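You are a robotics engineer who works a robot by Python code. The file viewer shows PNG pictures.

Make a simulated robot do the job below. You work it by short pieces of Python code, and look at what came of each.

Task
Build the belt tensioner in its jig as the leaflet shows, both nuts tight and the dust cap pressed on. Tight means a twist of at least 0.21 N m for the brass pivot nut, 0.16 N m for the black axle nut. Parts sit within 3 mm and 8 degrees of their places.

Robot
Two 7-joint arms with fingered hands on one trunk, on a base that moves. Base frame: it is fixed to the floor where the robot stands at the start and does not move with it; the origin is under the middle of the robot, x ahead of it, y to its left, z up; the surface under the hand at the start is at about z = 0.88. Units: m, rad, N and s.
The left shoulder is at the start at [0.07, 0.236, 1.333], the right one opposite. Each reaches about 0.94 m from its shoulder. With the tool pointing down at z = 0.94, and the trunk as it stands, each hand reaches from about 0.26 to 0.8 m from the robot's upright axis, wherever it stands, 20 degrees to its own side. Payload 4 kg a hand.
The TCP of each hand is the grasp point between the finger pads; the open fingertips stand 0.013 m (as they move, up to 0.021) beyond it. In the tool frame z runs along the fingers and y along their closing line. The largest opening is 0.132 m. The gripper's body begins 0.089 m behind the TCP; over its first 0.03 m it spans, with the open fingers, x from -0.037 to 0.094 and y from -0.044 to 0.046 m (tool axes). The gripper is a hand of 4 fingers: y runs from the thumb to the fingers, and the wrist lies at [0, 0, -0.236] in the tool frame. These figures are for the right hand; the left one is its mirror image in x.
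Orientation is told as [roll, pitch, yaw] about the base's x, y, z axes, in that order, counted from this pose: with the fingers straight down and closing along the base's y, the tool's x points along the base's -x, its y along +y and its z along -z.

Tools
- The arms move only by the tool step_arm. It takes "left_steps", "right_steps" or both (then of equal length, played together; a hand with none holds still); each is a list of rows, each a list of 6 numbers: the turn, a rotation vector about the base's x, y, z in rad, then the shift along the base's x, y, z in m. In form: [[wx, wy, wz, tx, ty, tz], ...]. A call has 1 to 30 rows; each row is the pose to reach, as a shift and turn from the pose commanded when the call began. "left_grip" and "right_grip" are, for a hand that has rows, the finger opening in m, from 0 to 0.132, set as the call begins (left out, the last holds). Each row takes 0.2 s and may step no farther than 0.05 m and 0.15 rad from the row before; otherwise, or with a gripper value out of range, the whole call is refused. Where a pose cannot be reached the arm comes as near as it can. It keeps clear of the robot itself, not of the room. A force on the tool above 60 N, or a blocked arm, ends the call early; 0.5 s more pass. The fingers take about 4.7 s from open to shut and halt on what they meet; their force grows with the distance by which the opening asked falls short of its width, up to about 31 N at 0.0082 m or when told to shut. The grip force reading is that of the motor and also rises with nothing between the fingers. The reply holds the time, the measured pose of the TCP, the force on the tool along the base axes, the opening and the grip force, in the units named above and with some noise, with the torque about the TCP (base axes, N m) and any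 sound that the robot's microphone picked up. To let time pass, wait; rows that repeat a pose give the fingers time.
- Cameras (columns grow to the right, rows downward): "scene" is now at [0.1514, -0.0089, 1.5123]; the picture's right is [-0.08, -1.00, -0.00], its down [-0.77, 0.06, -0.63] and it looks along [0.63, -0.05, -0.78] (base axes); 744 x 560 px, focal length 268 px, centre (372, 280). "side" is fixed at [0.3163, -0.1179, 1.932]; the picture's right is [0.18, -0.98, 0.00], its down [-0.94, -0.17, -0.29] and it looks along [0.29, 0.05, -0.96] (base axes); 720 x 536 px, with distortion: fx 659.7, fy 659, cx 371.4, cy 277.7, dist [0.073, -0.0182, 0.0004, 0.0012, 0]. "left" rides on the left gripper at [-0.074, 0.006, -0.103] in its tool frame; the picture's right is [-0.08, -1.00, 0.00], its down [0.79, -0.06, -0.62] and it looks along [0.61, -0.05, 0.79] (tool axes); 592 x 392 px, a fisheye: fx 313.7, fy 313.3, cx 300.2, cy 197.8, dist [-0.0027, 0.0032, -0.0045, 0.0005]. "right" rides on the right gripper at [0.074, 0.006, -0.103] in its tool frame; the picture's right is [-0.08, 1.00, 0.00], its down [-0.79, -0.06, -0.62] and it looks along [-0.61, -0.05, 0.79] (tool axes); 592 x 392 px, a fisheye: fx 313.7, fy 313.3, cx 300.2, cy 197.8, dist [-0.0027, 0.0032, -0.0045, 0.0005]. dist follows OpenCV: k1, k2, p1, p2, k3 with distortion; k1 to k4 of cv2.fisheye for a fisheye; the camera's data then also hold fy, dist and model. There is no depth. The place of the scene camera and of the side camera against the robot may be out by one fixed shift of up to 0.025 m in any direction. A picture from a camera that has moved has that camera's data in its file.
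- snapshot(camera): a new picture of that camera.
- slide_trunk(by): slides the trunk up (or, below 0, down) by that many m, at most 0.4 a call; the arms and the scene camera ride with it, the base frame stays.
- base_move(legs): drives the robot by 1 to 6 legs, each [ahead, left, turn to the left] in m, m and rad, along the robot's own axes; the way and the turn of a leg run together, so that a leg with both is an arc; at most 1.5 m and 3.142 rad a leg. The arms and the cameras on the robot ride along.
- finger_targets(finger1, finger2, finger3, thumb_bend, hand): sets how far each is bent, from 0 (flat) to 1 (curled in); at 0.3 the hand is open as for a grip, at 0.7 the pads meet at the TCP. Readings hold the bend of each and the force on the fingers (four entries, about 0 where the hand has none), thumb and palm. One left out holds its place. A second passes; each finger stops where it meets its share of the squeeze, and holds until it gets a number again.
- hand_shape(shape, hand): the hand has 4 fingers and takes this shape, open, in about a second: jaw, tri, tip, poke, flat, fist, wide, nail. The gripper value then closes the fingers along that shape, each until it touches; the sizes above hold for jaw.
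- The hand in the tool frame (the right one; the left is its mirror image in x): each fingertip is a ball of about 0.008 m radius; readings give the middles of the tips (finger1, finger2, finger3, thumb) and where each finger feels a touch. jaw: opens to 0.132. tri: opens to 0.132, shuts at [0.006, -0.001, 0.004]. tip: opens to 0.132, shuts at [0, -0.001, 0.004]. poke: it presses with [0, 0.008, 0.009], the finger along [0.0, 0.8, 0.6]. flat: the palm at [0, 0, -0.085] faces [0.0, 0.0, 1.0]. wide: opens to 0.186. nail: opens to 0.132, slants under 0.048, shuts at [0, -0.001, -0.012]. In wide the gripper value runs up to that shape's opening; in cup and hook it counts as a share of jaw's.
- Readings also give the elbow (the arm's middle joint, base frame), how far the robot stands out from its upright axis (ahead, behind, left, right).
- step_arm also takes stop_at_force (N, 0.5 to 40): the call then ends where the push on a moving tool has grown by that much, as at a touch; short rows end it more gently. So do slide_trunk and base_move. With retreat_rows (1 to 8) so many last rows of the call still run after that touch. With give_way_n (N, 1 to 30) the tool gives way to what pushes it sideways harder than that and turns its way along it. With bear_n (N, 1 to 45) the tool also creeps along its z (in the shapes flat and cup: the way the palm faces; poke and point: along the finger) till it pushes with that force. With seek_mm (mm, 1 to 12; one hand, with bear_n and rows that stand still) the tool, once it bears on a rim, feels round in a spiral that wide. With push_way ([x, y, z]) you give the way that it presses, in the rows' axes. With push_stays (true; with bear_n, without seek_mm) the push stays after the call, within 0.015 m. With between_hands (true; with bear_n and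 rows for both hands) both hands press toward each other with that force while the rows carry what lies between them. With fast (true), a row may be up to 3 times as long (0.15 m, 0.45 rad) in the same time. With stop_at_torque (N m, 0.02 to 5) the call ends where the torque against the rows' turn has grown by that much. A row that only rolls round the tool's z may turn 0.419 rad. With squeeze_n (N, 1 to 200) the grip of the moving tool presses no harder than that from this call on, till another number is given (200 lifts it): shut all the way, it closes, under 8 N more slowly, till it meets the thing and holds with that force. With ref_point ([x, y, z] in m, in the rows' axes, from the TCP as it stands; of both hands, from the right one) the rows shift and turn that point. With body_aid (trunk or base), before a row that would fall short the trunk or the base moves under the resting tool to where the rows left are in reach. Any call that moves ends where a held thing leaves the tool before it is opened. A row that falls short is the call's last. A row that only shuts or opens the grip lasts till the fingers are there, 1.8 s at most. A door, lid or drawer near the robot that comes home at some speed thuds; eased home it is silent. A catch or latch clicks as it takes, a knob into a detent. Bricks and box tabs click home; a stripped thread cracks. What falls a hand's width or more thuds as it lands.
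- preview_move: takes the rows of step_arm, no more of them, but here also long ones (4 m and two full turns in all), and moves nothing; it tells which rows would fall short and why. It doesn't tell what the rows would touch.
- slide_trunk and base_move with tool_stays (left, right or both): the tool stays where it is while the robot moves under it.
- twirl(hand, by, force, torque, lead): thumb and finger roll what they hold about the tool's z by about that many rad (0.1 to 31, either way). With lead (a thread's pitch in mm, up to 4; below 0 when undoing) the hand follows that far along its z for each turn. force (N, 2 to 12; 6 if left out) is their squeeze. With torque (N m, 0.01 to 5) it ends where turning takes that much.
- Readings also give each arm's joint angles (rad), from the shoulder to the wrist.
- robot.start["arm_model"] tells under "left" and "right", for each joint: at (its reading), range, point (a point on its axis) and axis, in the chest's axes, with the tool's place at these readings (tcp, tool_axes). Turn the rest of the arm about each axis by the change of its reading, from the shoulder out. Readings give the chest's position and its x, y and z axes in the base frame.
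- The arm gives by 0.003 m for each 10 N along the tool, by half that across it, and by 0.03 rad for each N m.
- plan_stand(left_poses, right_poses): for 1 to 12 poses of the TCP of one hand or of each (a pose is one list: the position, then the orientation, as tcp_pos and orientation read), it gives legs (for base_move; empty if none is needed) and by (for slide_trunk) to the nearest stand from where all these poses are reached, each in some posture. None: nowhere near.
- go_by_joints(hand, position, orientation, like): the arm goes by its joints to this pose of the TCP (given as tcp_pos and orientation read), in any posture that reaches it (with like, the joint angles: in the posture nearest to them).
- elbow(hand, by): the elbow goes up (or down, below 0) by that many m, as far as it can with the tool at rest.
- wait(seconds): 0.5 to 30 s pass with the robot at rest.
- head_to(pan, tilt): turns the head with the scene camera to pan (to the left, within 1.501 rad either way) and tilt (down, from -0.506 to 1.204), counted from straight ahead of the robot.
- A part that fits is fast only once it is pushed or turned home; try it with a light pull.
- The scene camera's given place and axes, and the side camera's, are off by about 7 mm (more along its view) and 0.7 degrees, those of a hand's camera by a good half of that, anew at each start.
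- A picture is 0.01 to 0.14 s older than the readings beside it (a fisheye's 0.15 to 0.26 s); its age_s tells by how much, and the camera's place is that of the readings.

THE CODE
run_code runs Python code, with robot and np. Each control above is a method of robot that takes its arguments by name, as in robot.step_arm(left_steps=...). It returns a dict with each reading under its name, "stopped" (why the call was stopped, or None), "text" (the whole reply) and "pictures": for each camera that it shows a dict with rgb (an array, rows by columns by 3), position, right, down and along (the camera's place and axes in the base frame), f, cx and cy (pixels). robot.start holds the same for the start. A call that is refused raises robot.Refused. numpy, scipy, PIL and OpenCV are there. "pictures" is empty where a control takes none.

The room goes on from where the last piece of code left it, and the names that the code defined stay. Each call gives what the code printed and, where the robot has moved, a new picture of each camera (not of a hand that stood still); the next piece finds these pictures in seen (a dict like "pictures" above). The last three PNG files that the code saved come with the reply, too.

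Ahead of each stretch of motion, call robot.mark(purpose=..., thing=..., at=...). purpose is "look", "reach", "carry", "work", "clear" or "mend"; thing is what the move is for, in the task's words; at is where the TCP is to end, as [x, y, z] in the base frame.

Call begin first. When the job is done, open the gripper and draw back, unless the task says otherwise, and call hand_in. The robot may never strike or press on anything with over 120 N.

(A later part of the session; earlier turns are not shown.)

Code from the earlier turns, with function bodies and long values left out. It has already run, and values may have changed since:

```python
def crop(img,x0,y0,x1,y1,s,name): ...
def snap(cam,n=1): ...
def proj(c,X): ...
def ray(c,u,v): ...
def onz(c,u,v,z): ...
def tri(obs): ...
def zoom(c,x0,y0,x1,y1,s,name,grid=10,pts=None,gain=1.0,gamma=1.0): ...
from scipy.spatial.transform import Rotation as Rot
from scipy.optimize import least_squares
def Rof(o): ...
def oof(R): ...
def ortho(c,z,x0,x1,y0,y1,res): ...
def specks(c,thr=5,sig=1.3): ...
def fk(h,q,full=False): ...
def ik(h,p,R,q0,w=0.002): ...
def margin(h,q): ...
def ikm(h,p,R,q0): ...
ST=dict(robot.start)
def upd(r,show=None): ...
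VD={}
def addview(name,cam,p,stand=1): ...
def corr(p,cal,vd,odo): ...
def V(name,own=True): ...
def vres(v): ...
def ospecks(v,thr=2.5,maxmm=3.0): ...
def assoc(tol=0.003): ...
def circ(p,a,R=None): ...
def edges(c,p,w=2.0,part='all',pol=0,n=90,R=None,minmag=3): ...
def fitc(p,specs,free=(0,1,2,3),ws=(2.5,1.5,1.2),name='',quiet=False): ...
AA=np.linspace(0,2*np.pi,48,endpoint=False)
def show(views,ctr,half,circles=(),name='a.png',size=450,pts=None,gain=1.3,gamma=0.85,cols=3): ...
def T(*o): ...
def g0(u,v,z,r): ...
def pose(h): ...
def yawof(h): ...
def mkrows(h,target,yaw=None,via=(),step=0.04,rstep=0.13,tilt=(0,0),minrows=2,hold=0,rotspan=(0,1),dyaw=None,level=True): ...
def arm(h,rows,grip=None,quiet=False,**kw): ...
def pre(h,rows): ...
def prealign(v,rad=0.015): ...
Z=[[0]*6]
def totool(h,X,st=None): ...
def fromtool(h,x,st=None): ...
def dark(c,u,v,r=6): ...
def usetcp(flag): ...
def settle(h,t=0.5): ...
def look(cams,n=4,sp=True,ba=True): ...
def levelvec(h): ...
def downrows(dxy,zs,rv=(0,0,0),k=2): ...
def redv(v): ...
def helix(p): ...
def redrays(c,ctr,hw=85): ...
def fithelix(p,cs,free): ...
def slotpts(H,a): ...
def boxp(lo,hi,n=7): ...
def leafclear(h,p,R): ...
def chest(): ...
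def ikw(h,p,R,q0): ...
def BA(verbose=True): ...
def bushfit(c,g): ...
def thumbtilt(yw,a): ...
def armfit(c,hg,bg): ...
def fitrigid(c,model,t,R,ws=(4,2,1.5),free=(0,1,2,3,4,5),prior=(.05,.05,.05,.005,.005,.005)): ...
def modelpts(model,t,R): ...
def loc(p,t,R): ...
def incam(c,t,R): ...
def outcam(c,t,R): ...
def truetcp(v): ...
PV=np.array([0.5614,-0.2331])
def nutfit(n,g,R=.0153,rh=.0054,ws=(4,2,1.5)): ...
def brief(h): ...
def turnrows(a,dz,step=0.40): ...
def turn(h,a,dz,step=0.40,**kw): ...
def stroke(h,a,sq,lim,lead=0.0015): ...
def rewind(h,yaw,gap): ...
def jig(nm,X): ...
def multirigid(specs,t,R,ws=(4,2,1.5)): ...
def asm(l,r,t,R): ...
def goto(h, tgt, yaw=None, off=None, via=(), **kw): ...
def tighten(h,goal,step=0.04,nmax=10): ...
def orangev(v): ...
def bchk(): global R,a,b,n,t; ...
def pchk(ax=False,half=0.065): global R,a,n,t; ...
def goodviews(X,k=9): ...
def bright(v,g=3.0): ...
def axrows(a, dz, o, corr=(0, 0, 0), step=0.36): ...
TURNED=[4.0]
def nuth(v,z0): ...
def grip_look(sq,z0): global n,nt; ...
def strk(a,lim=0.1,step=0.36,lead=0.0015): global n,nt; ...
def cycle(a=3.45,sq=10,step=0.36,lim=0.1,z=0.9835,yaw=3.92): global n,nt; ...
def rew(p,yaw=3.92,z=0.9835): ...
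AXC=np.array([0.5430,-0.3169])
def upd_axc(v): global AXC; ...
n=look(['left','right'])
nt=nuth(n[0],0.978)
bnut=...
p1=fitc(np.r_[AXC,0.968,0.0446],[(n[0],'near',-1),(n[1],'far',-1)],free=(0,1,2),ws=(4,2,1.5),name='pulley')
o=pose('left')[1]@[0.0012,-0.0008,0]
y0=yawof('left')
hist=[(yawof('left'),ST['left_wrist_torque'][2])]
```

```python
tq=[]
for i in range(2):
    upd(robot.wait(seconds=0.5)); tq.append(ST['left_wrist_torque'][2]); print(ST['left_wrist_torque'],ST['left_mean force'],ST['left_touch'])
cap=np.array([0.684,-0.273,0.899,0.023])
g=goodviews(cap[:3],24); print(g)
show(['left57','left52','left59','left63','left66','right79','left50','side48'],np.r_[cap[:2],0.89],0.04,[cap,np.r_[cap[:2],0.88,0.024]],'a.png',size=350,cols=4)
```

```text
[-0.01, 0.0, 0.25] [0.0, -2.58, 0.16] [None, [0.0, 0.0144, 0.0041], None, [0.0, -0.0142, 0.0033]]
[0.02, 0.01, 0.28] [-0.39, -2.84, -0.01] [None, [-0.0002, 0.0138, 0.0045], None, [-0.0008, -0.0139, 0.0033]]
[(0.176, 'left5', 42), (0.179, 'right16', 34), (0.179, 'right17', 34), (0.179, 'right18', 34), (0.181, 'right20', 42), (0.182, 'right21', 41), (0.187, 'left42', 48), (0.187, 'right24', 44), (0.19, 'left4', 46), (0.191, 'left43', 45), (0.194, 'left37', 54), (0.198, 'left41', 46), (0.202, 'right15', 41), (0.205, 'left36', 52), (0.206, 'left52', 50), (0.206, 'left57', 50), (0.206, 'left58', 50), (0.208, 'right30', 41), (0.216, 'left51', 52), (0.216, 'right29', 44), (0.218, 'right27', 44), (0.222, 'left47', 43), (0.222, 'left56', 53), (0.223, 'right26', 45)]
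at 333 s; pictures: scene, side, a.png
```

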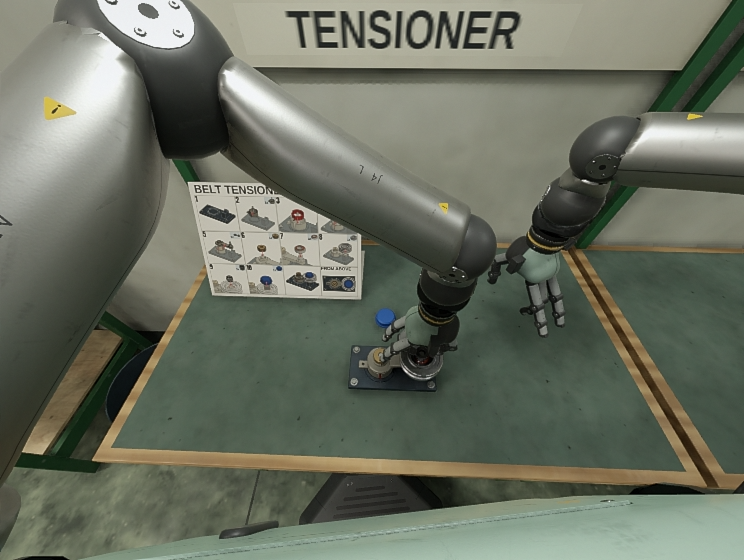

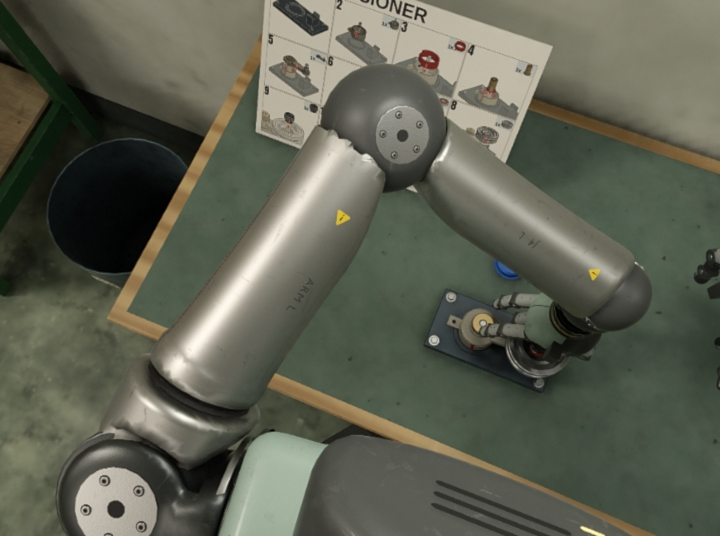

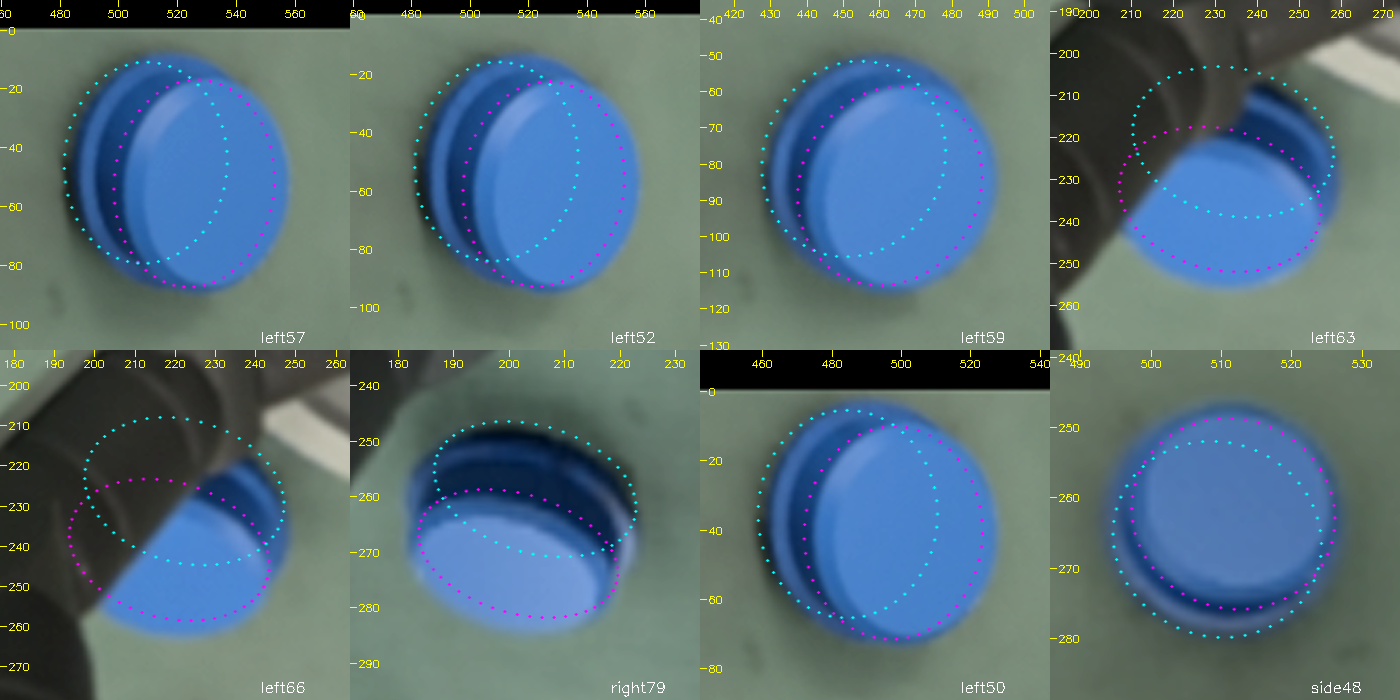

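```python
def bluev(v):
    c=dict(V(v)) if isinstance(v,str) else dict(v); g=c['rgb'].astype(np.float32)
    x=np.clip((g[...,2]-g[...,0]+10)*2,0,250); c['rgb']=np.repeat(x[...,None],3,2).astype(np.uint8); return c
vs=['left57','left52','left59','left50','right79','right59']
ct=fitc([0.686,-0.2725,0.903,0.021],[(v,'near',-1) for v in vs]+[(bluev(v),'far',-1) for v in ['right79','right59']],ws=(3,2,1.5),name='top face')
cs=fitc([*ct[:2],ct[2]-0.003,0.0235],[(v,'near',-1) for v in vs],free=(2,3),ws=(2,1.5),name='shoulder')
cf=fitc([*ct[:2],0.889,0.0265],[(v,'near',-1) for v in vs],free=(2,3),ws=(2,1.5),name='flange top')
cb=fitc([*ct[:2],0.88,0.0235],[(v,'near',1) for v in vs],free=(3,),ws=(2,1.5),name='skirt bottom')
show(['left57','left59','right79','right16','right20','left5','right15','left4','right24'],np.r_[ct[:2],0.89],0.036,[ct,cs,cf,cb],'a.png',size=450,cols=3)
p0=pose('left')[0]
pre('left',[[0,0,0,0,0,0.04],[0,0,1.65,*(np.r_[ct[:2],1.0]-p0)],[0,0,1.65,*(np.r_[ct[:2],0.902]-p0)]]);
print(leafclear('left',np.r_[ct[:2],0.902],Rof([0,0,1.38])))
```

```text
top face [ 0.6854 -0.2726  0.9051  0.0208] n [22, 23, 28, 24, 45, 45, 44, 43] med 0.11 inl 0.95
shoulder [ 0.6854 -0.2726  0.9017  0.0237] n [45, 45, 45, 45, 42, 40] med 0.16 inl 0.92
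flange top [ 0.6854 -0.2726  0.889   0.0265] n [41, 39, 38, 37, 42, 43] med 0.17 inl 0.9
skirt bottom [ 0.6854 -0.2726  0.88    0.0227] n [4, 5, 9, 7, 41, 39] med 0.25 inl 0.71
3 rows: every row is in reach
left fingertips at the last pose, as now bent (base frame): [[0.616, -0.234, 0.898], [0.669, -0.268, 0.898], [0.606, -0.279, 0.898], [0.706, -0.276, 0.9]]
0.05445582347400654
at 333 s; pictures: scene, side, a.png
```

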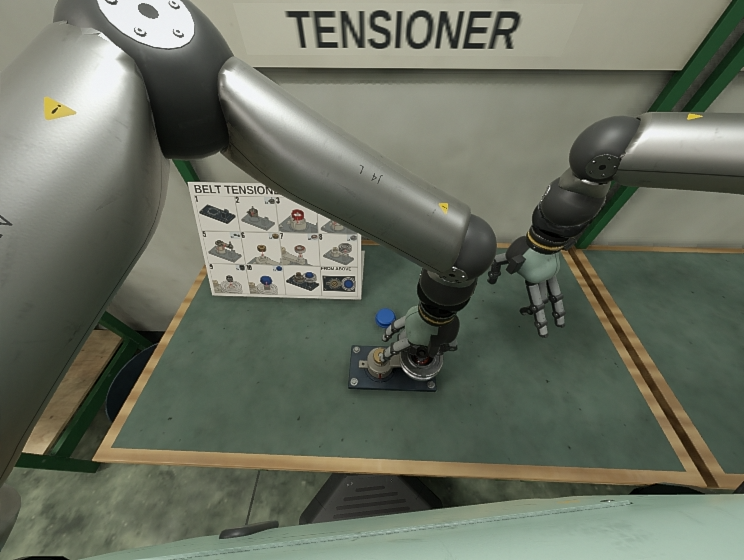

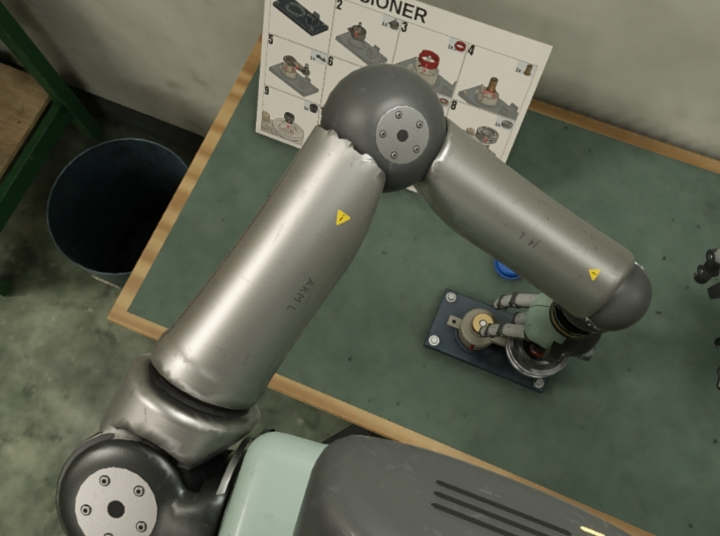

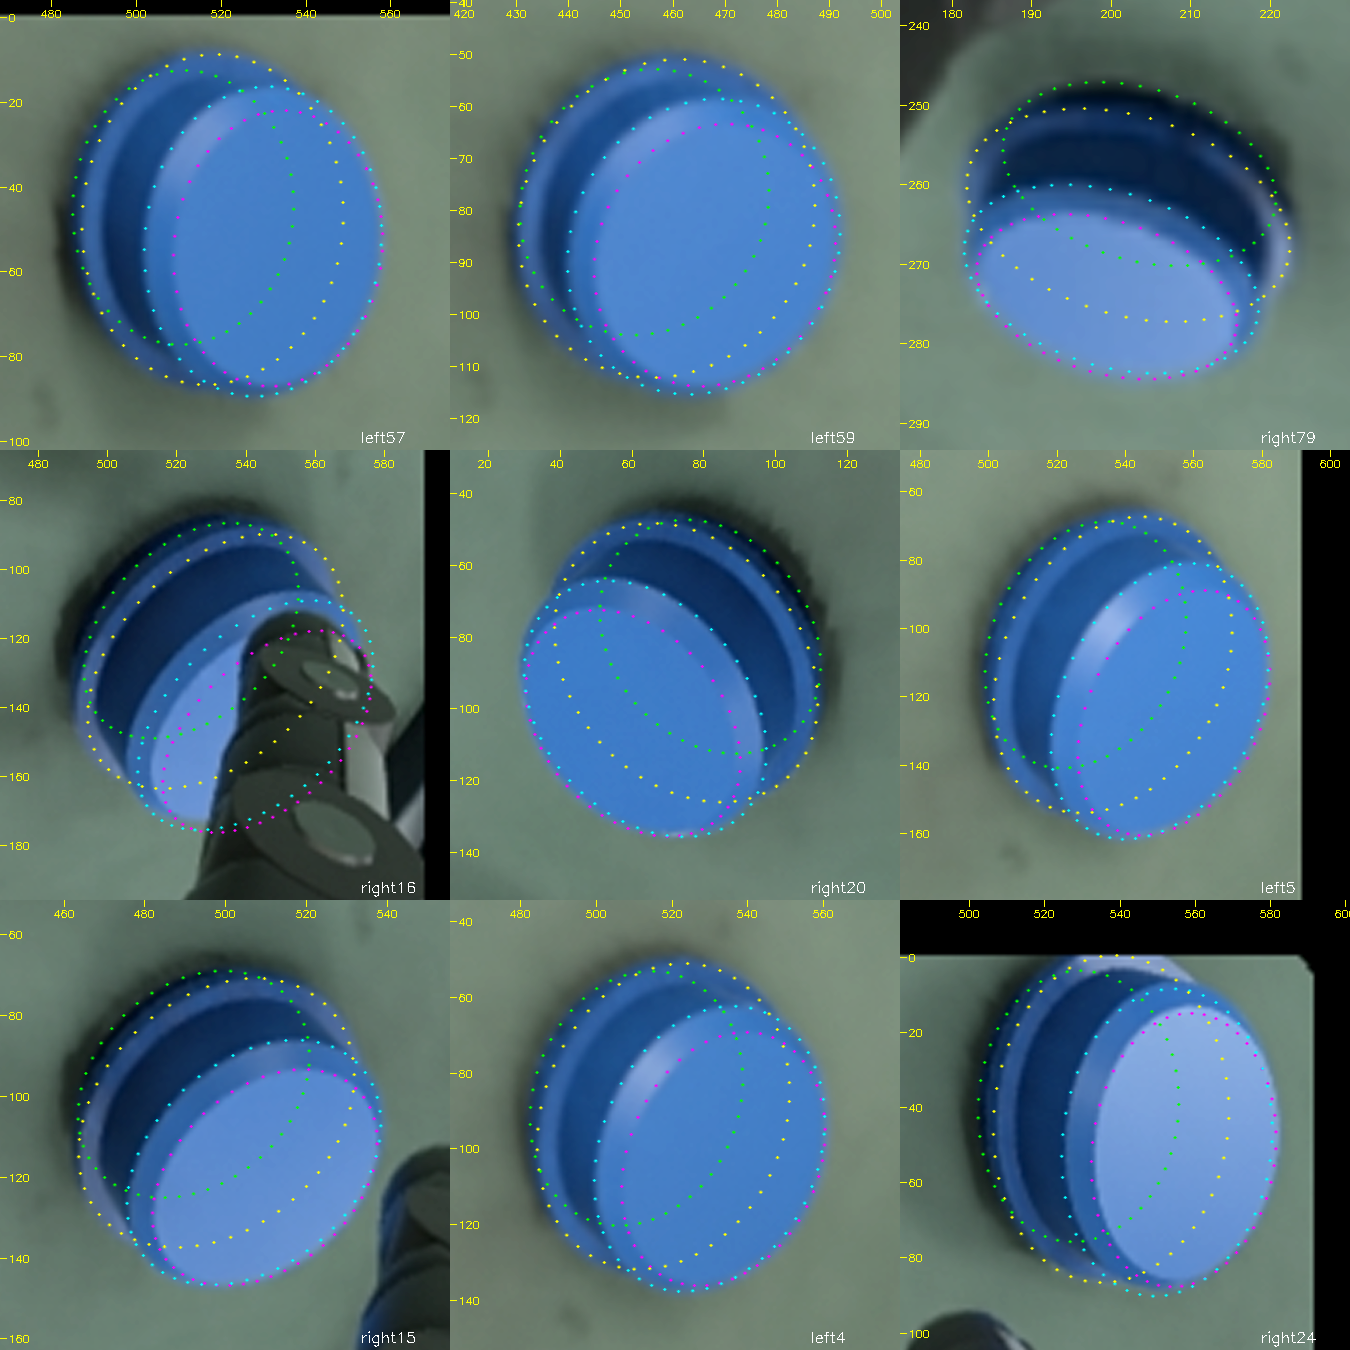

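```python
p0=pose('left')[0]
robot.mark(purpose='clear',thing='black axle nut',at=[0.59,-0.303,1.03])
arm('left',[[0,0,0,0,0,0.0003],[0,0,0,0,0,0.001],[0,0,0,0,0,0.002],[0,0,0,0,0,0.003]],grip=0.044,quiet=True); brief('left')
if max(ST['left_finger forces'])<0.8 and not ST['stopped']:
    p0=pose('left')[0]
    arm('left',mkrows('left',[0.59,-0.303,1.03],0.7,via=[p0+[0,0,0.05]],step=0.03,rotspan=(0.12,1),rstep=0.145),quiet=True); brief('left')
    if not ST['stopped']:
        Rg=Rof([0,0,1.39]); tgt=np.r_[ct[:2],0.9025]-Rg@[0,-0.0015,0]
        robot.mark(purpose='reach',thing='dust cap',at=[float(x) for x in tgt])
        upd(robot.hand_shape(shape='jaw',hand='left'))
        n=look(['left','right'])
        a1=fitc(np.r_[0.5435,-0.3168,0.978,0.0127],[(n[0],'far',1),(n[1],'near',-1),(n[1],'far',0)],free=(0,1,2),ws=(3,2,1.5),name='nut top')
        p1=fitc(np.r_[AXC,0.968,0.0446],[(n[0],'all',-1),(n[1],'far',-1)],free=(0,1,2),ws=(4,2,1.5),name='pulley')
        bnut=fitc(np.r_[PV,0.9554,0.0152],[(n[0],'all',-1),(n[1],'far',-1)],free=(0,1,2),ws=(4,2,1.5),name='brass nut')
        show(n,np.r_[AXC+[0,0.03],0.962],0.075,[a1,bnut,p1],'a.png',size=700,gain=1.3,gamma=0.8)
```

```text
{'tcp_pos': [0.5455, -0.3155, 0.984], 'orientation': [-0.004, 0.004, -0.282], 'contact_force': [0.1, -1.1, 0.0], 'wrist_torque': [-0.02, -0.01, 0.02], 'finger_gap': 0.0426, 'finger forces': [0.1, 0.0, 0.0, 0.0, 0.0, 0.0]} q7 -1.319 t 335.2 None []
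{'tcp_pos': [0.5893, -0.3033, 1.0323], 'orientation': [0.002, 0.003, 0.699], 'contact_force': [0.6, -0.6, 0.0], 'wrist_torque': [0.0, -0.04, 0.02], 'finger_gap': 0.0427, 'finger forces': [0.0, 0.1, 0.1, 0.0, 0.0, 0.0]} q7 -0.518 t 337.5 None []
chi2 2390 dof 6091 zt 0.88 L [-1.6  1.7 -2.4 -2.  -0.1 -2.9] R [-3.4 -1.6  0.6 -1.4  4.6  3.8]
left80 23 rms 0.24 vd [ 1.2  1.5 -1.6  0.6  0.1  1. ]
right80 24 rms 0.12 vd [ 0.   0.3  0.2 -0.8 -0.5  0.6]
nut top [ 0.5432 -0.3171  0.9783  0.0127] n [21, 45, 23] med 0.16 inl 0.78
pulley [ 0.5438 -0.3161  0.9679  0.0446] n [68, 45] med 0.3 inl 0.75
brass nut [ 0.5623 -0.2335  0.9557  0.0152] n [62, 45] med 0.24 inl 0.81
at 338 s; pictures: scene, left, side, a.png
```

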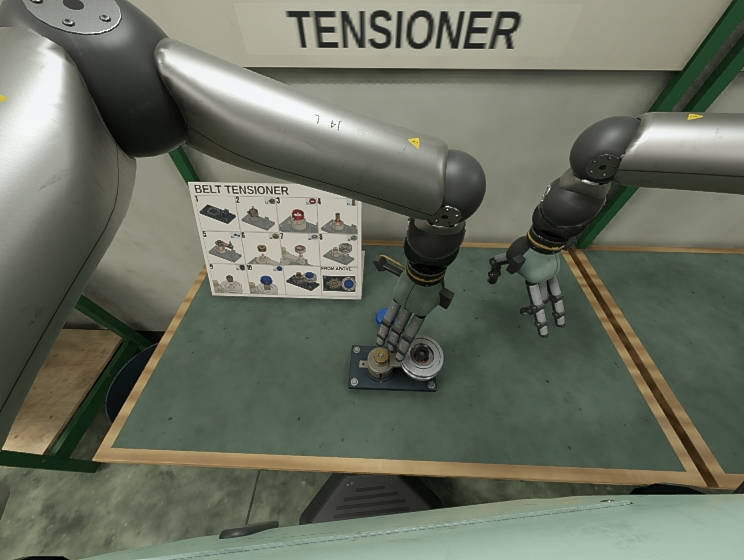

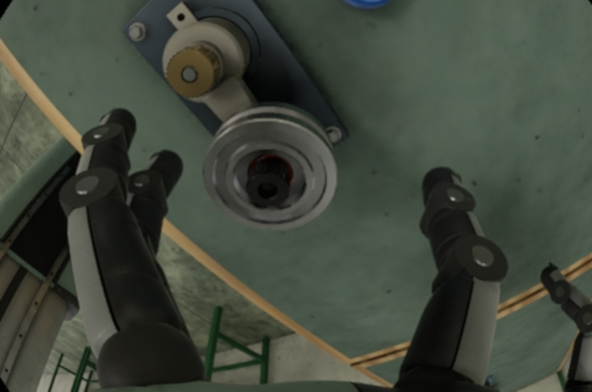

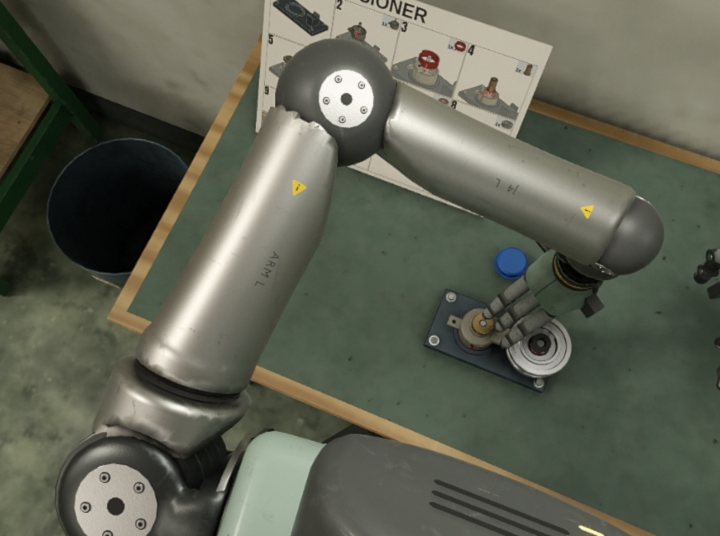

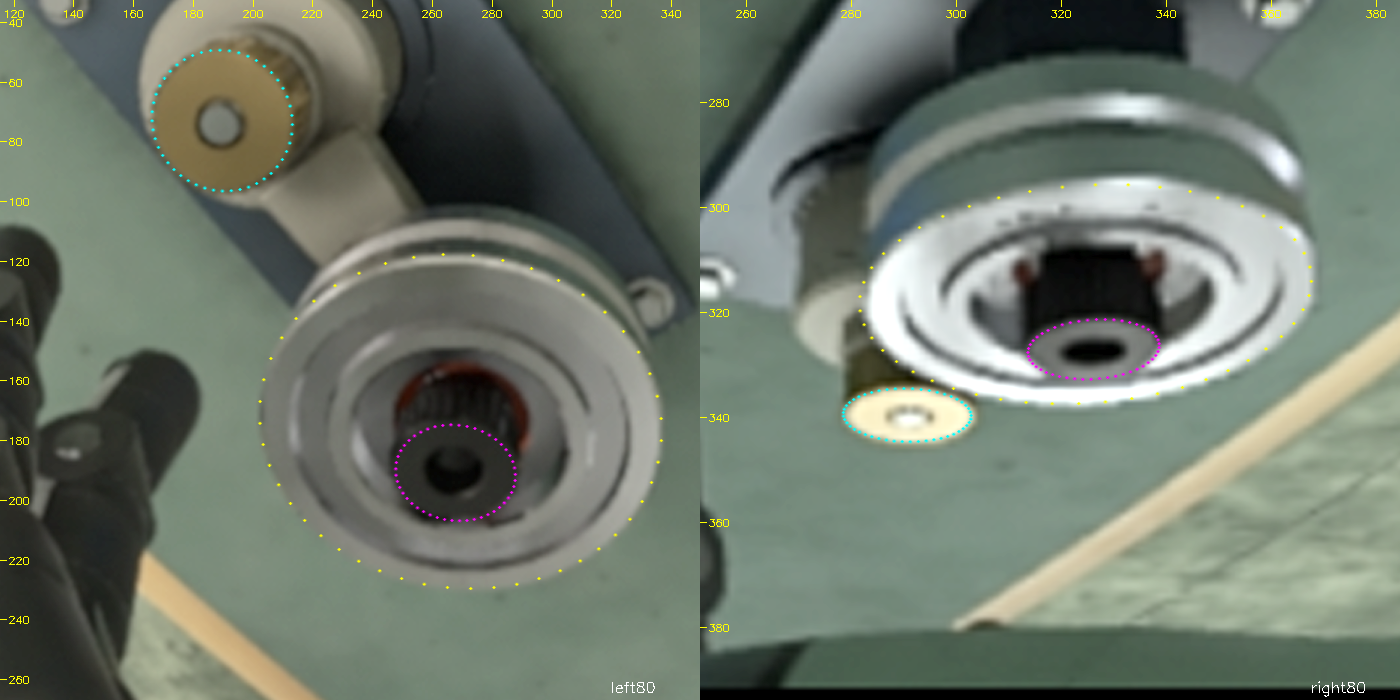

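```python
rows=goto('left',tgt+[0,0,0.002],1.39,VD[n[0]][3:],via=[[tgt[0]+0.004,tgt[1]+0.001,1.04]],step=0.022,rotspan=(0,0.6))
print(pose('left')[0]+np.array(rows)[:,3:]); r=pre('left',rows)
def capfit(n,g):
    a=fitc(np.r_[g[:3],0.0208],[(v,'near',-1) for v in n]+[(bluev(v),'far',-1) for v in n[1:]],free=(0,1,2),ws=(4,2,1.5),name='cap top')
    b=fitc(np.r_[a[:2],a[2]-0.0034,0.0237],[(v,'near',-1) for v in n]+[(bluev(n[0]),'far',-1)],free=(0,1,2),ws=(3,2,1.5),name='cap shoulder')
    return a,b
if 'every row' in r['text']:
    arm('left',rows,grip=0.068,quiet=True); brief('left'); settle('left'); n=look(['left','right'])
    a,b=capfit(n,ct); print('tcp',truetcp(n[0]),'in tool',(b[:3]-truetcp(n[0]))@pose('left')[1])
    show(n,np.r_[ct[:2],0.895],0.05,[a,b],'a.png',size=700)
```

```text
[[ 0.5951 -0.3014  1.0299]
 [ 0.6096 -0.2967  1.0297]
 [ 0.6294 -0.2902  1.0259]
 [ 0.6474 -0.2843  1.0168]
 [ 0.662  -0.2796  1.0023]
 [ 0.6722 -0.2762  0.9841]
 [ 0.6785 -0.2741  0.9641]
 [ 0.682  -0.2729  0.9432]
 [ 0.6834 -0.2724  0.9221]
 [ 0.6835 -0.2723  0.9086]
 [ 0.6834 -0.2724  0.9035]]
11 rows: every row is in reach
left fingertips at the last pose, as now bent (base frame): [[0.615, -0.237, 0.9], [0.614, -0.26, 0.899], [0.606, -0.282, 0.9], [0.755, -0.286, 0.9]]
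{'tcp_pos': [0.6835, -0.2718, 0.9051], 'orientation': [0.005, -0.006, 1.386], 'contact_force': [1.1, 0.2, 0.6], 'wrist_torque': [-0.01, 0.0, -0.01], 'finger_gap': 0.0683, 'finger forces': [0.0, 0.1, 0.1, 0.0, 0.0, 0.0]} q7 -0.183 t 341.0 None []
settle [0.6835, -0.2718, 0.9051] [0.6835, -0.2719, 0.9054] [0.005, -0.006, 1.386] [0.003, -0.004, 1.386] F [-0.01, -0.29, 0.52] [-0.7, 0.1, -0.3]
chi2 2412 dof 6147 zt 0.88 L [-1.6  1.7 -2.4 -2.  -0.1 -2.9] R [-3.4 -1.6  0.5 -1.4  4.6  3.8]
left81 5 rms 0.16 vd [ 0.1  1.2  0.3 -0.4  0.2 -0.6]
right81 23 rms 0.13 vd [-0.   0.4  0.2 -0.8 -0.4  0.7]
cap top [ 0.6854 -0.2729  0.9051  0.0208] n [9, 45, 42] med 0.12 inl 0.92
cap shoulder [ 0.6855 -0.2725  0.9015  0.0237] n [41, 39, 42] med 0.15 inl 0.81
tcp [ 0.6831 -0.2717  0.9048] in tool [ 0.0003 -0.0025  0.0033]
at 342 s; pictures: scene, left, side, a.png
```

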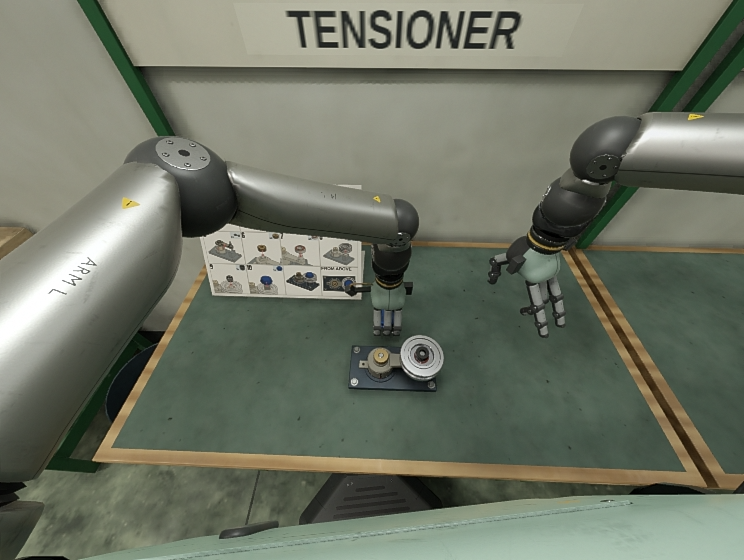

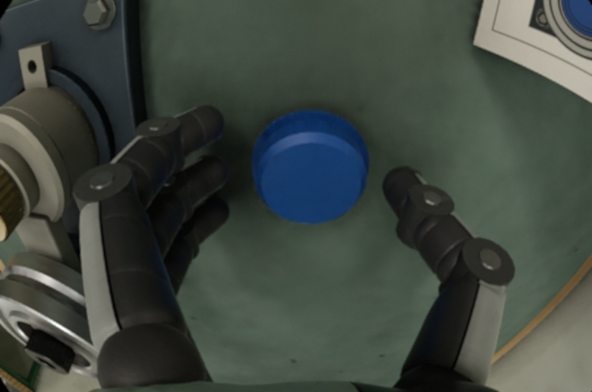

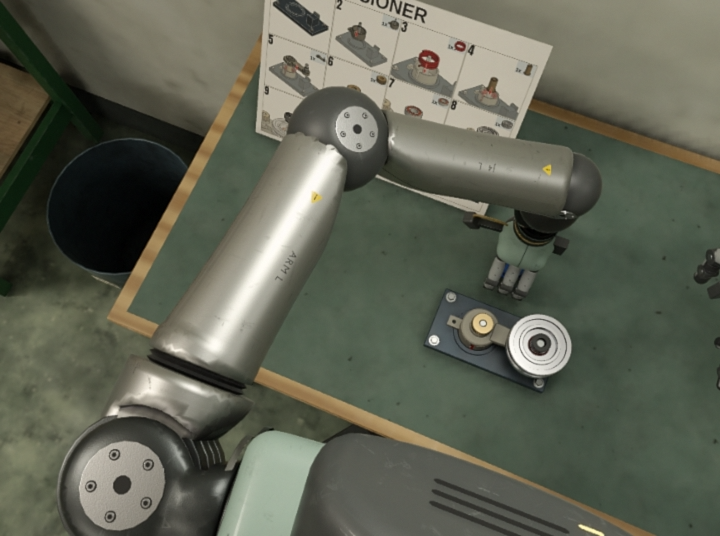

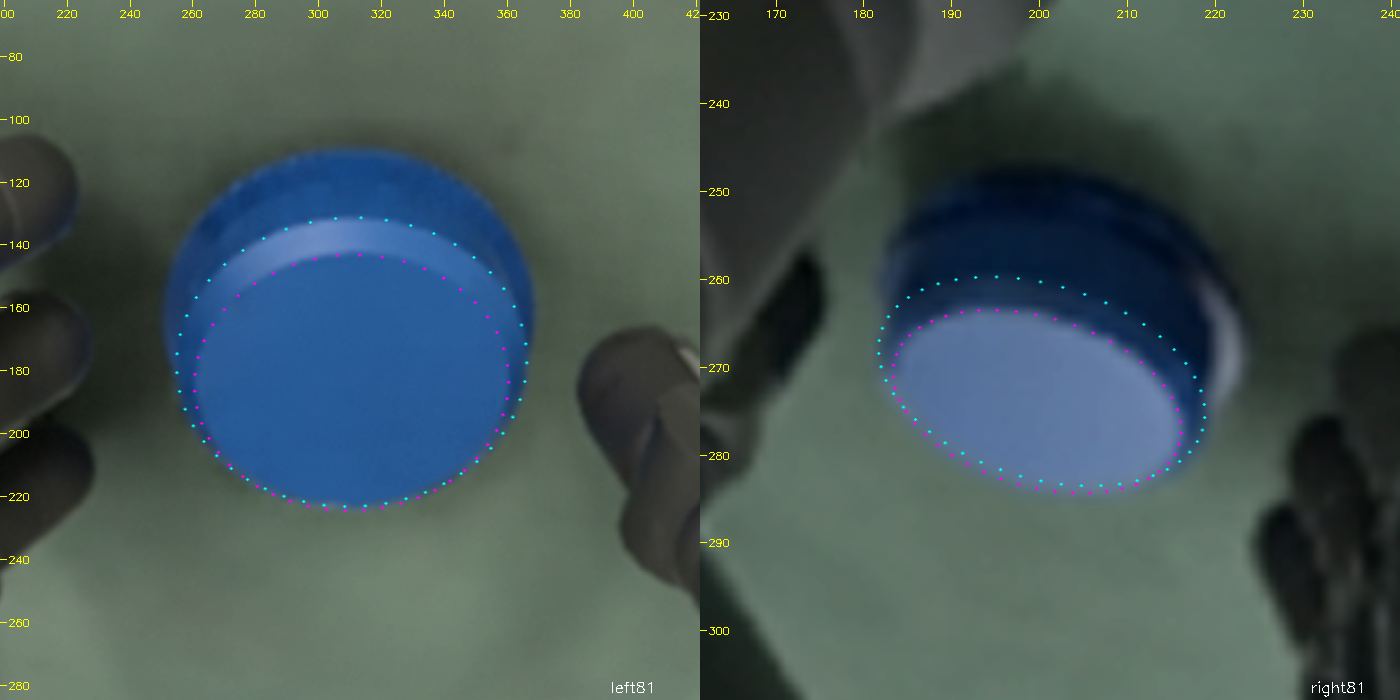

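```python
arm('left',[[0,0,0,0.0005,-0.0003,-0.0015],[0,0,0,0.0008,-0.0004,-0.0023]],grip=0.056,quiet=True)
arm('left',Z*2,grip=0.0,squeeze_n=24); n=look(['left','right'])
a,b=capfit(n,ct); print('tcp',truetcp(n[0]),'in tool',(b[:3]-truetcp(n[0]))@pose('left')[1])
show(n,np.r_[ct[:2],0.895],0.05,[a,b],'a.png',size=700)
```

```text
time_s: 344.4 | left_tcp_pos: [0.6844, -0.2726, 0.9031] | left_orientation: [0.005, -0.004, 1.386] | left_contact_force: [0.0, -0.7, 0.1] | left_mean force: [-0.1, -0.11, 0.04] | left_wrist_torque: [-0.01, 0.01, 0.02] | left_finger_gap: 0.0366 | left_gripper_force: 24.0 | left_shape: jaw | left_bend: [0.62, 0.57, 0.63, 0.57] | left_finger forces: [8.4, 6.9, 8.3, 0.1, 22.4, 0.0] | left_fingertips: [[-0.023, 0.0211, 0.0048], [-0.0001, 0.0294, 0.0054], [0.0231, 0.0188, 0.0062], [0.0, -0.0297, 0.0037]] | left_touch: [[-0.0184, 0.0196, 0.0125], [-0.0015, 0.0234, 0.0052], [0.0183, 0.0176, 0.0137], [-0.0003, -0.0235, 0.0028]] | left_joint angles: [1.641, -0.115, -2.066, 1.337, -1.096, 0.18, -0.188] | left joints allow a turn about the tool's z of: [3.142, -3.316] | robot x, y, heading: [0.1872, -0.1556, -0.089] | chest position: [0.1919, -0.1567, 1.3309]
chi2 2431 dof 6203 zt 0.88 L [-1.6  1.7 -2.5 -2.  -0.1 -2.8] R [-3.4 -1.6  0.5 -1.3  4.6  3.8]
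left82 4 rms 0.41 vd [ 0.  -0.2  0.9  0.3 -0.5  0. ]
right82 24 rms 0.13 vd [ 0.1  0.4  0.2 -0.7 -0.5  0.6]
cap top [ 0.6845 -0.2722  0.9061  0.0208] n [17, 45, 45] med 0.25 inl 0.78
cap shoulder [ 0.6845 -0.2723  0.9027  0.0237] n [42, 30, 35] med 0.24 inl 0.74
tcp [ 0.6847 -0.2731  0.9031] in tool [-0.0008  0.0003  0.0005]
at 344 s; pictures: scene, left, side, a.png
```

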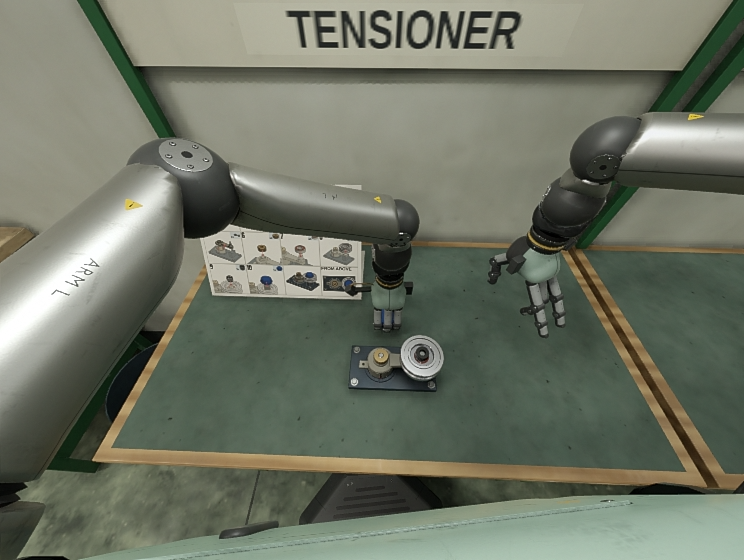

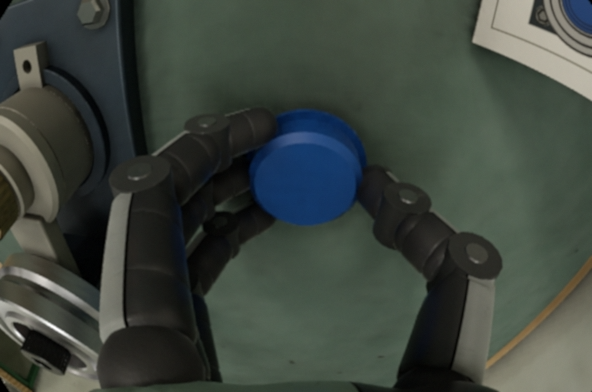

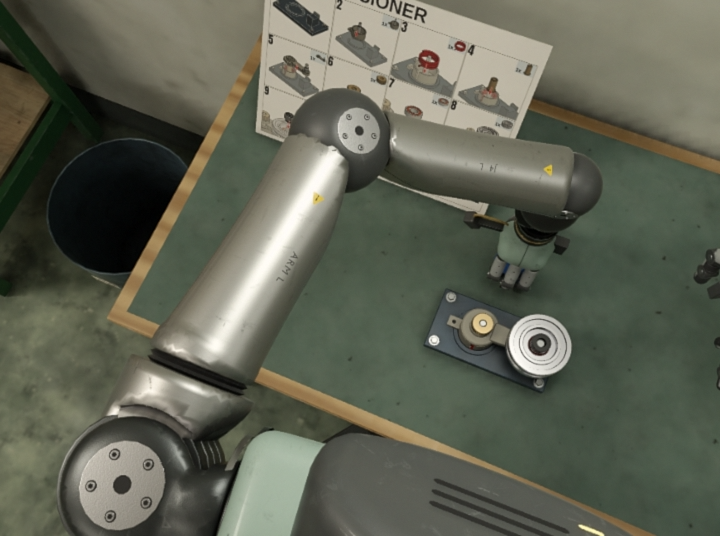

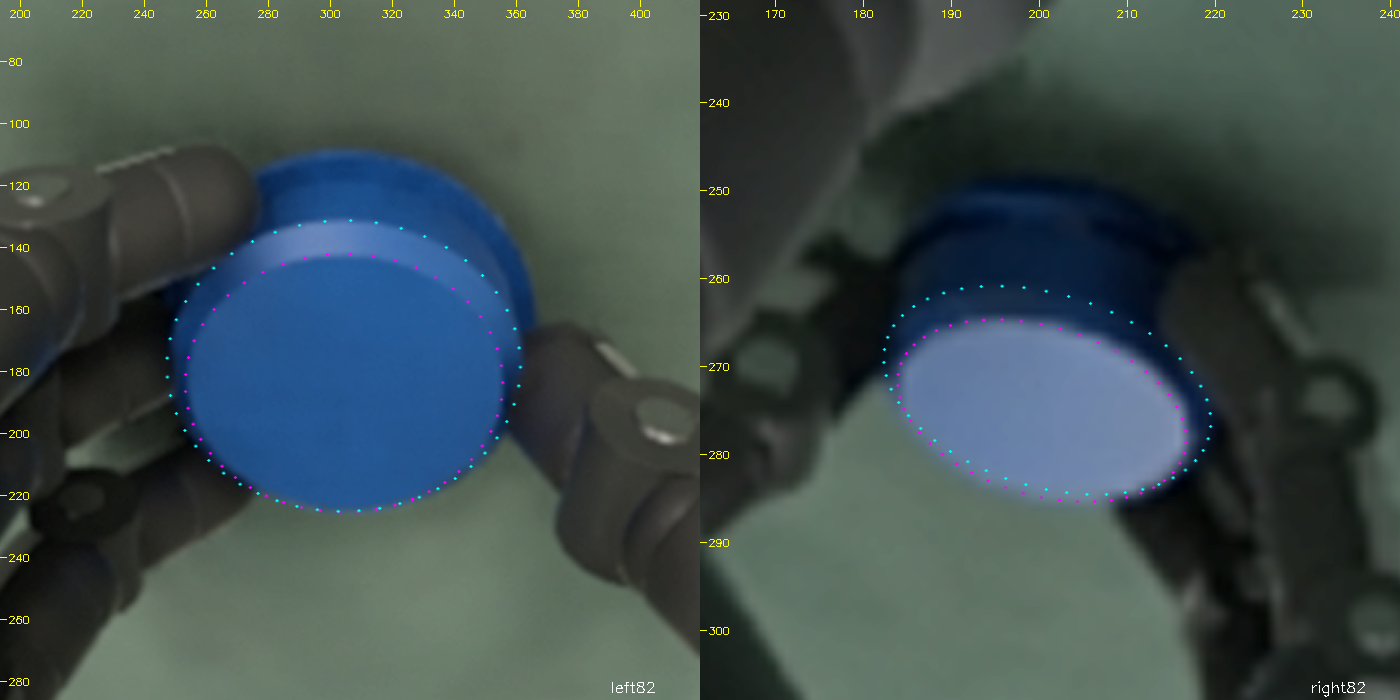

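```python
def mrigid(specs,t,R,ws=(4,2,1.5)):
    x=np.zeros(5)
    def cur(x): return t+x[2:],Rot.from_rotvec([*x[:2],0]).as_matrix()@R
    cs=[V(s[0]) if isinstance(s[0],str) else s[0] for s in specs]
    for w in ws:
        t_,R_=cur(x); E=[edges(c,[*(t_+R_@np.array(m[1][:3])),m[1][3]],w if c['cam']=='left' else min(w,1.5),m[2],m[3],R=R_,minmag=2) for c,m in zip(cs,specs)]
        def f(y):
            t_,R_=cur(y/1000)
            return np.concatenate([((proj(c,circ([*(t_+R_@np.array(m[1][:3])),m[1][3]],e[:,0],R_))-e[:,1:3])*e[:,3:5]).sum(1) for c,m,e in zip(cs,specs,E) if len(e)])
        s=least_squares(f,x*1000,loss='cauchy',f_scale=0.3); x=s.x/1000
    t_,R_=cur(x); print('med',np.median(np.abs(s.fun)).round(2),[len(e) for e in E],t_,R_[:,2]); return t_,R_
c81=np.array([0.6855,-0.2727])
f1=fitc([*c81,0.889,0.0265],[(bluev('left81'),'near',-1)],free=(2,3),name='flange')
f2=fitc([*c81,0.9016,0.0237],[('left81','near',-1),(bluev('left81'),[(170,225),(295,350)],-1)],free=(2,3),name='shoulder')
f3=fitc([*c81,0.9051,0.0208],[('left81','near',0),(bluev('left81'),[(235,285)],-1)],free=(2,3),ws=(2,1.5),name='top')
CT=[0,0,0,f3[3]]; CS=[0,0,f2[2]-f3[2],f2[3]]; CF=[0,0,f1[2]-f3[2],f1[3]]
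def capr(n,t,R,save=True):
    l,r=n
    t,R=mrigid([(l,CT,'near',0),(bluev(l),CT,[(240,280)],-1),(l,CS,[(10,125)],-1),(bluev(l),CS,[(205,225),(295,325)],-1),(bluev(l),CF,[(10,105)],-1),(r,CT,'near',-1),(bluev(r),CT,'far',-1),(r,CS,'near',-1)],t,R)
    if save: show(n,t-[0,0,0.012],0.05,[circ([*(t+R@np.array(m[:3])),m[3]],AA,R) for m in (CT,CS,CF)],'a.png',size=700)
    return t,R
t0,R0_=capr(['left81','right81'],np.r_[c81,0.9051],np.eye(3),False)
t,R=capr(n,a[:3],np.eye(3))
```

```text
flange [ 0.6855 -0.2727  0.8868  0.027 ] n [44] med 0.14 inl 0.98
shoulder [ 0.6855 -0.2727  0.9011  0.0237] n [40, 27] med 0.19 inl 0.87
top [ 0.6855 -0.2727  0.9046  0.0207] n [35, 13] med 0.16 inl 0.92
med 0.16 [39, 10, 28, 12, 24, 45, 43, 38] [ 0.6855 -0.2725  0.905 ] [ 0.0027 -0.0047  1.    ]
med 0.14 [43, 10, 29, 13, 24, 45, 43, 35] [ 0.6845 -0.2722  0.9061] [-0.0385 -0.0092  0.9992]
at 344 s; pictures: a.png
```

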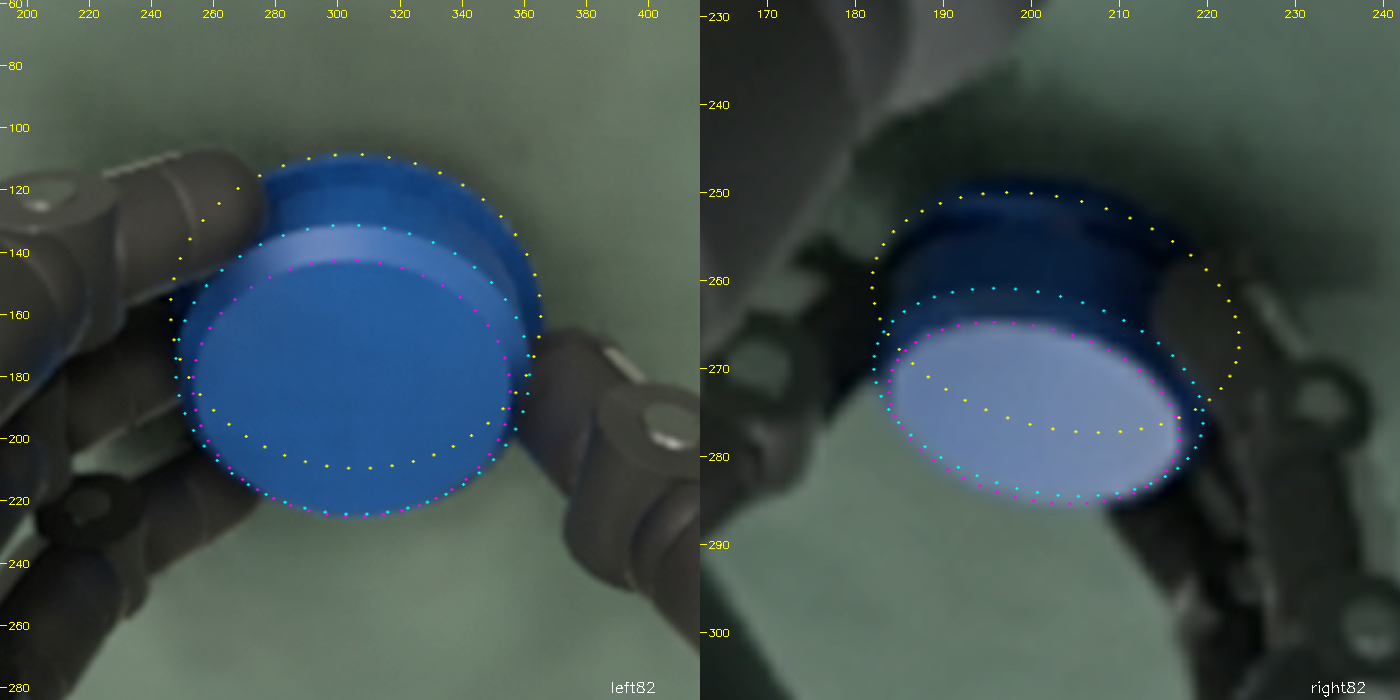

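```python
cap_cam=incam(V(n[0]),t,R); p0=truetcp(n[0])
PC=np.array([0.5435,-0.3167])
tl=np.array([-0.0045,0.041,0]); Rt=Rot.from_rotvec(tl).as_matrix()
ob=Rt@(t+R@[0,0,-0.025]-p0); print(ob)
tgt=np.r_[PC,0.9735]-ob
robot.mark(purpose='carry',thing='dust cap',at=[float(tgt[0]),float(tgt[1]),0.984])
rows=mkrows('left',tgt-VD[n[0]][3:],None,via=[[p0[0],p0[1],1.045],[tgt[0],tgt[1],1.045]],step=0.028,level=False)
for i,r_ in enumerate(rows): r_[:3]=list(tl*min(1,i/(len(rows)*0.6)))
print(pose('left')[0]+np.array(rows)[:,3:]); r=pre('left',rows)
def cchk(st=True):
    global n,t,R,p1,bot
    if st: settle('left')
    n=look(['left','right']); t,R=outcam(V(n[0]),*cap_cam); print('cap pred',t,R[:,2],'tcp',truetcp(n[0]))
    t,R=capr(n,t,R,False); bot=t+R@[0,0,-0.025]
    p1=fitc(np.r_[PC,0.968,0.0446],[(n[0],'near',-1),(n[0],'far',-1),(n[1],'far',-1),(n[1],[(195,230),(340,375)],-1)],free=(0,1),ws=(4,2,1.5),name='pulley')
    print('cap bottom',bot)
    show(n,np.r_[PC,0.972],0.058,[circ([*(t+R@np.array(m[:3])),m[3]],AA,R) for m in (CT,CS,CF)]+[p1,np.r_[p1[:3],0.0238]],'a.png',size=700)
if 'every row' in r['text']:
    arm('left',rows,quiet=True); brief('left'); print(ST['left_touch']); cchk()
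```

```text
[-0.0001  0.001  -0.0221]
[[ 0.6844 -0.2726  0.9113]
 [ 0.6838 -0.2729  0.9297]
 [ 0.6816 -0.2737  0.9552]
 [ 0.6771 -0.2752  0.9804]
 [ 0.6693 -0.2778  1.0046]
 [ 0.6562 -0.282   1.0261]
 [ 0.6365 -0.2884  1.0407]
 [ 0.6126 -0.2959  1.045 ]
 [ 0.5882 -0.3036  1.0429]
 [ 0.5651 -0.3108  1.0351]
 [ 0.548  -0.316   1.0173]
 [ 0.5437 -0.3172  1.0016]
 [ 0.5433 -0.3172  0.9955]]
13 rows: every row is in reach
left fingertips at the last pose, as now bent (base frame): [[0.527, -0.291, 0.99], [0.515, -0.313, 0.991], [0.521, -0.337, 0.99], [0.573, -0.323, 0.991]]
{'tcp_pos': [0.5422, -0.3159, 0.9944], 'orientation': [0.04, 0.015, 1.392], 'contact_force': [-0.1, 0.3, 0.1], 'wrist_torque': [0.03, 0.0, 0.01], 'finger_gap': 0.0362, 'finger forces': [8.5, 6.7, 8.3, 0.0, 22.3, 0.0]} q7 0.248 t 347.4 None []
[[-0.0178, 0.0187, 0.0129], [-0.0013, 0.0241, 0.0053], [0.0181, 0.0177, 0.014], [-0.0002, -0.0233, 0.003]]
settle [0.5422, -0.3159, 0.9944] [0.5423, -0.316, 0.9943] [0.04, 0.015, 1.392] [0.04, 0.015, 1.392] F [0.24, 0.35, -0.19] [0.0, 0.2, -0.3]
chi2 2457 dof 6275 zt 0.88 L [-1.6  1.7 -2.4 -2.  -0.1 -2.8] R [-3.4 -1.6  0.6 -1.3  4.6  3.8]
left83 12 rms 0.16 vd [ 0.3 -0.5  0.4  0.8 -0.9  0.2]
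right83 25 rms 0.11 vd [-0.1  0.1  0.3 -1.  -0.4  0.6]
cap pred [ 0.543  -0.316   0.9974] [-0.0009  0.0028  1.    ] tcp [ 0.5431 -0.3169  0.9945]
med 0.23 [36, 10, 27, 13, 24, 45, 45, 36] [ 0.543  -0.3158  0.9975] [0.     0.0167 0.9999]
pulley [ 0.543  -0.3158  0.968   0.0446] n [38, 15, 15, 15] med 0.25 inl 0.73
cap bottom [ 0.543  -0.3162  0.9725]
at 348 s; pictures: scene, left, side, a.png
```

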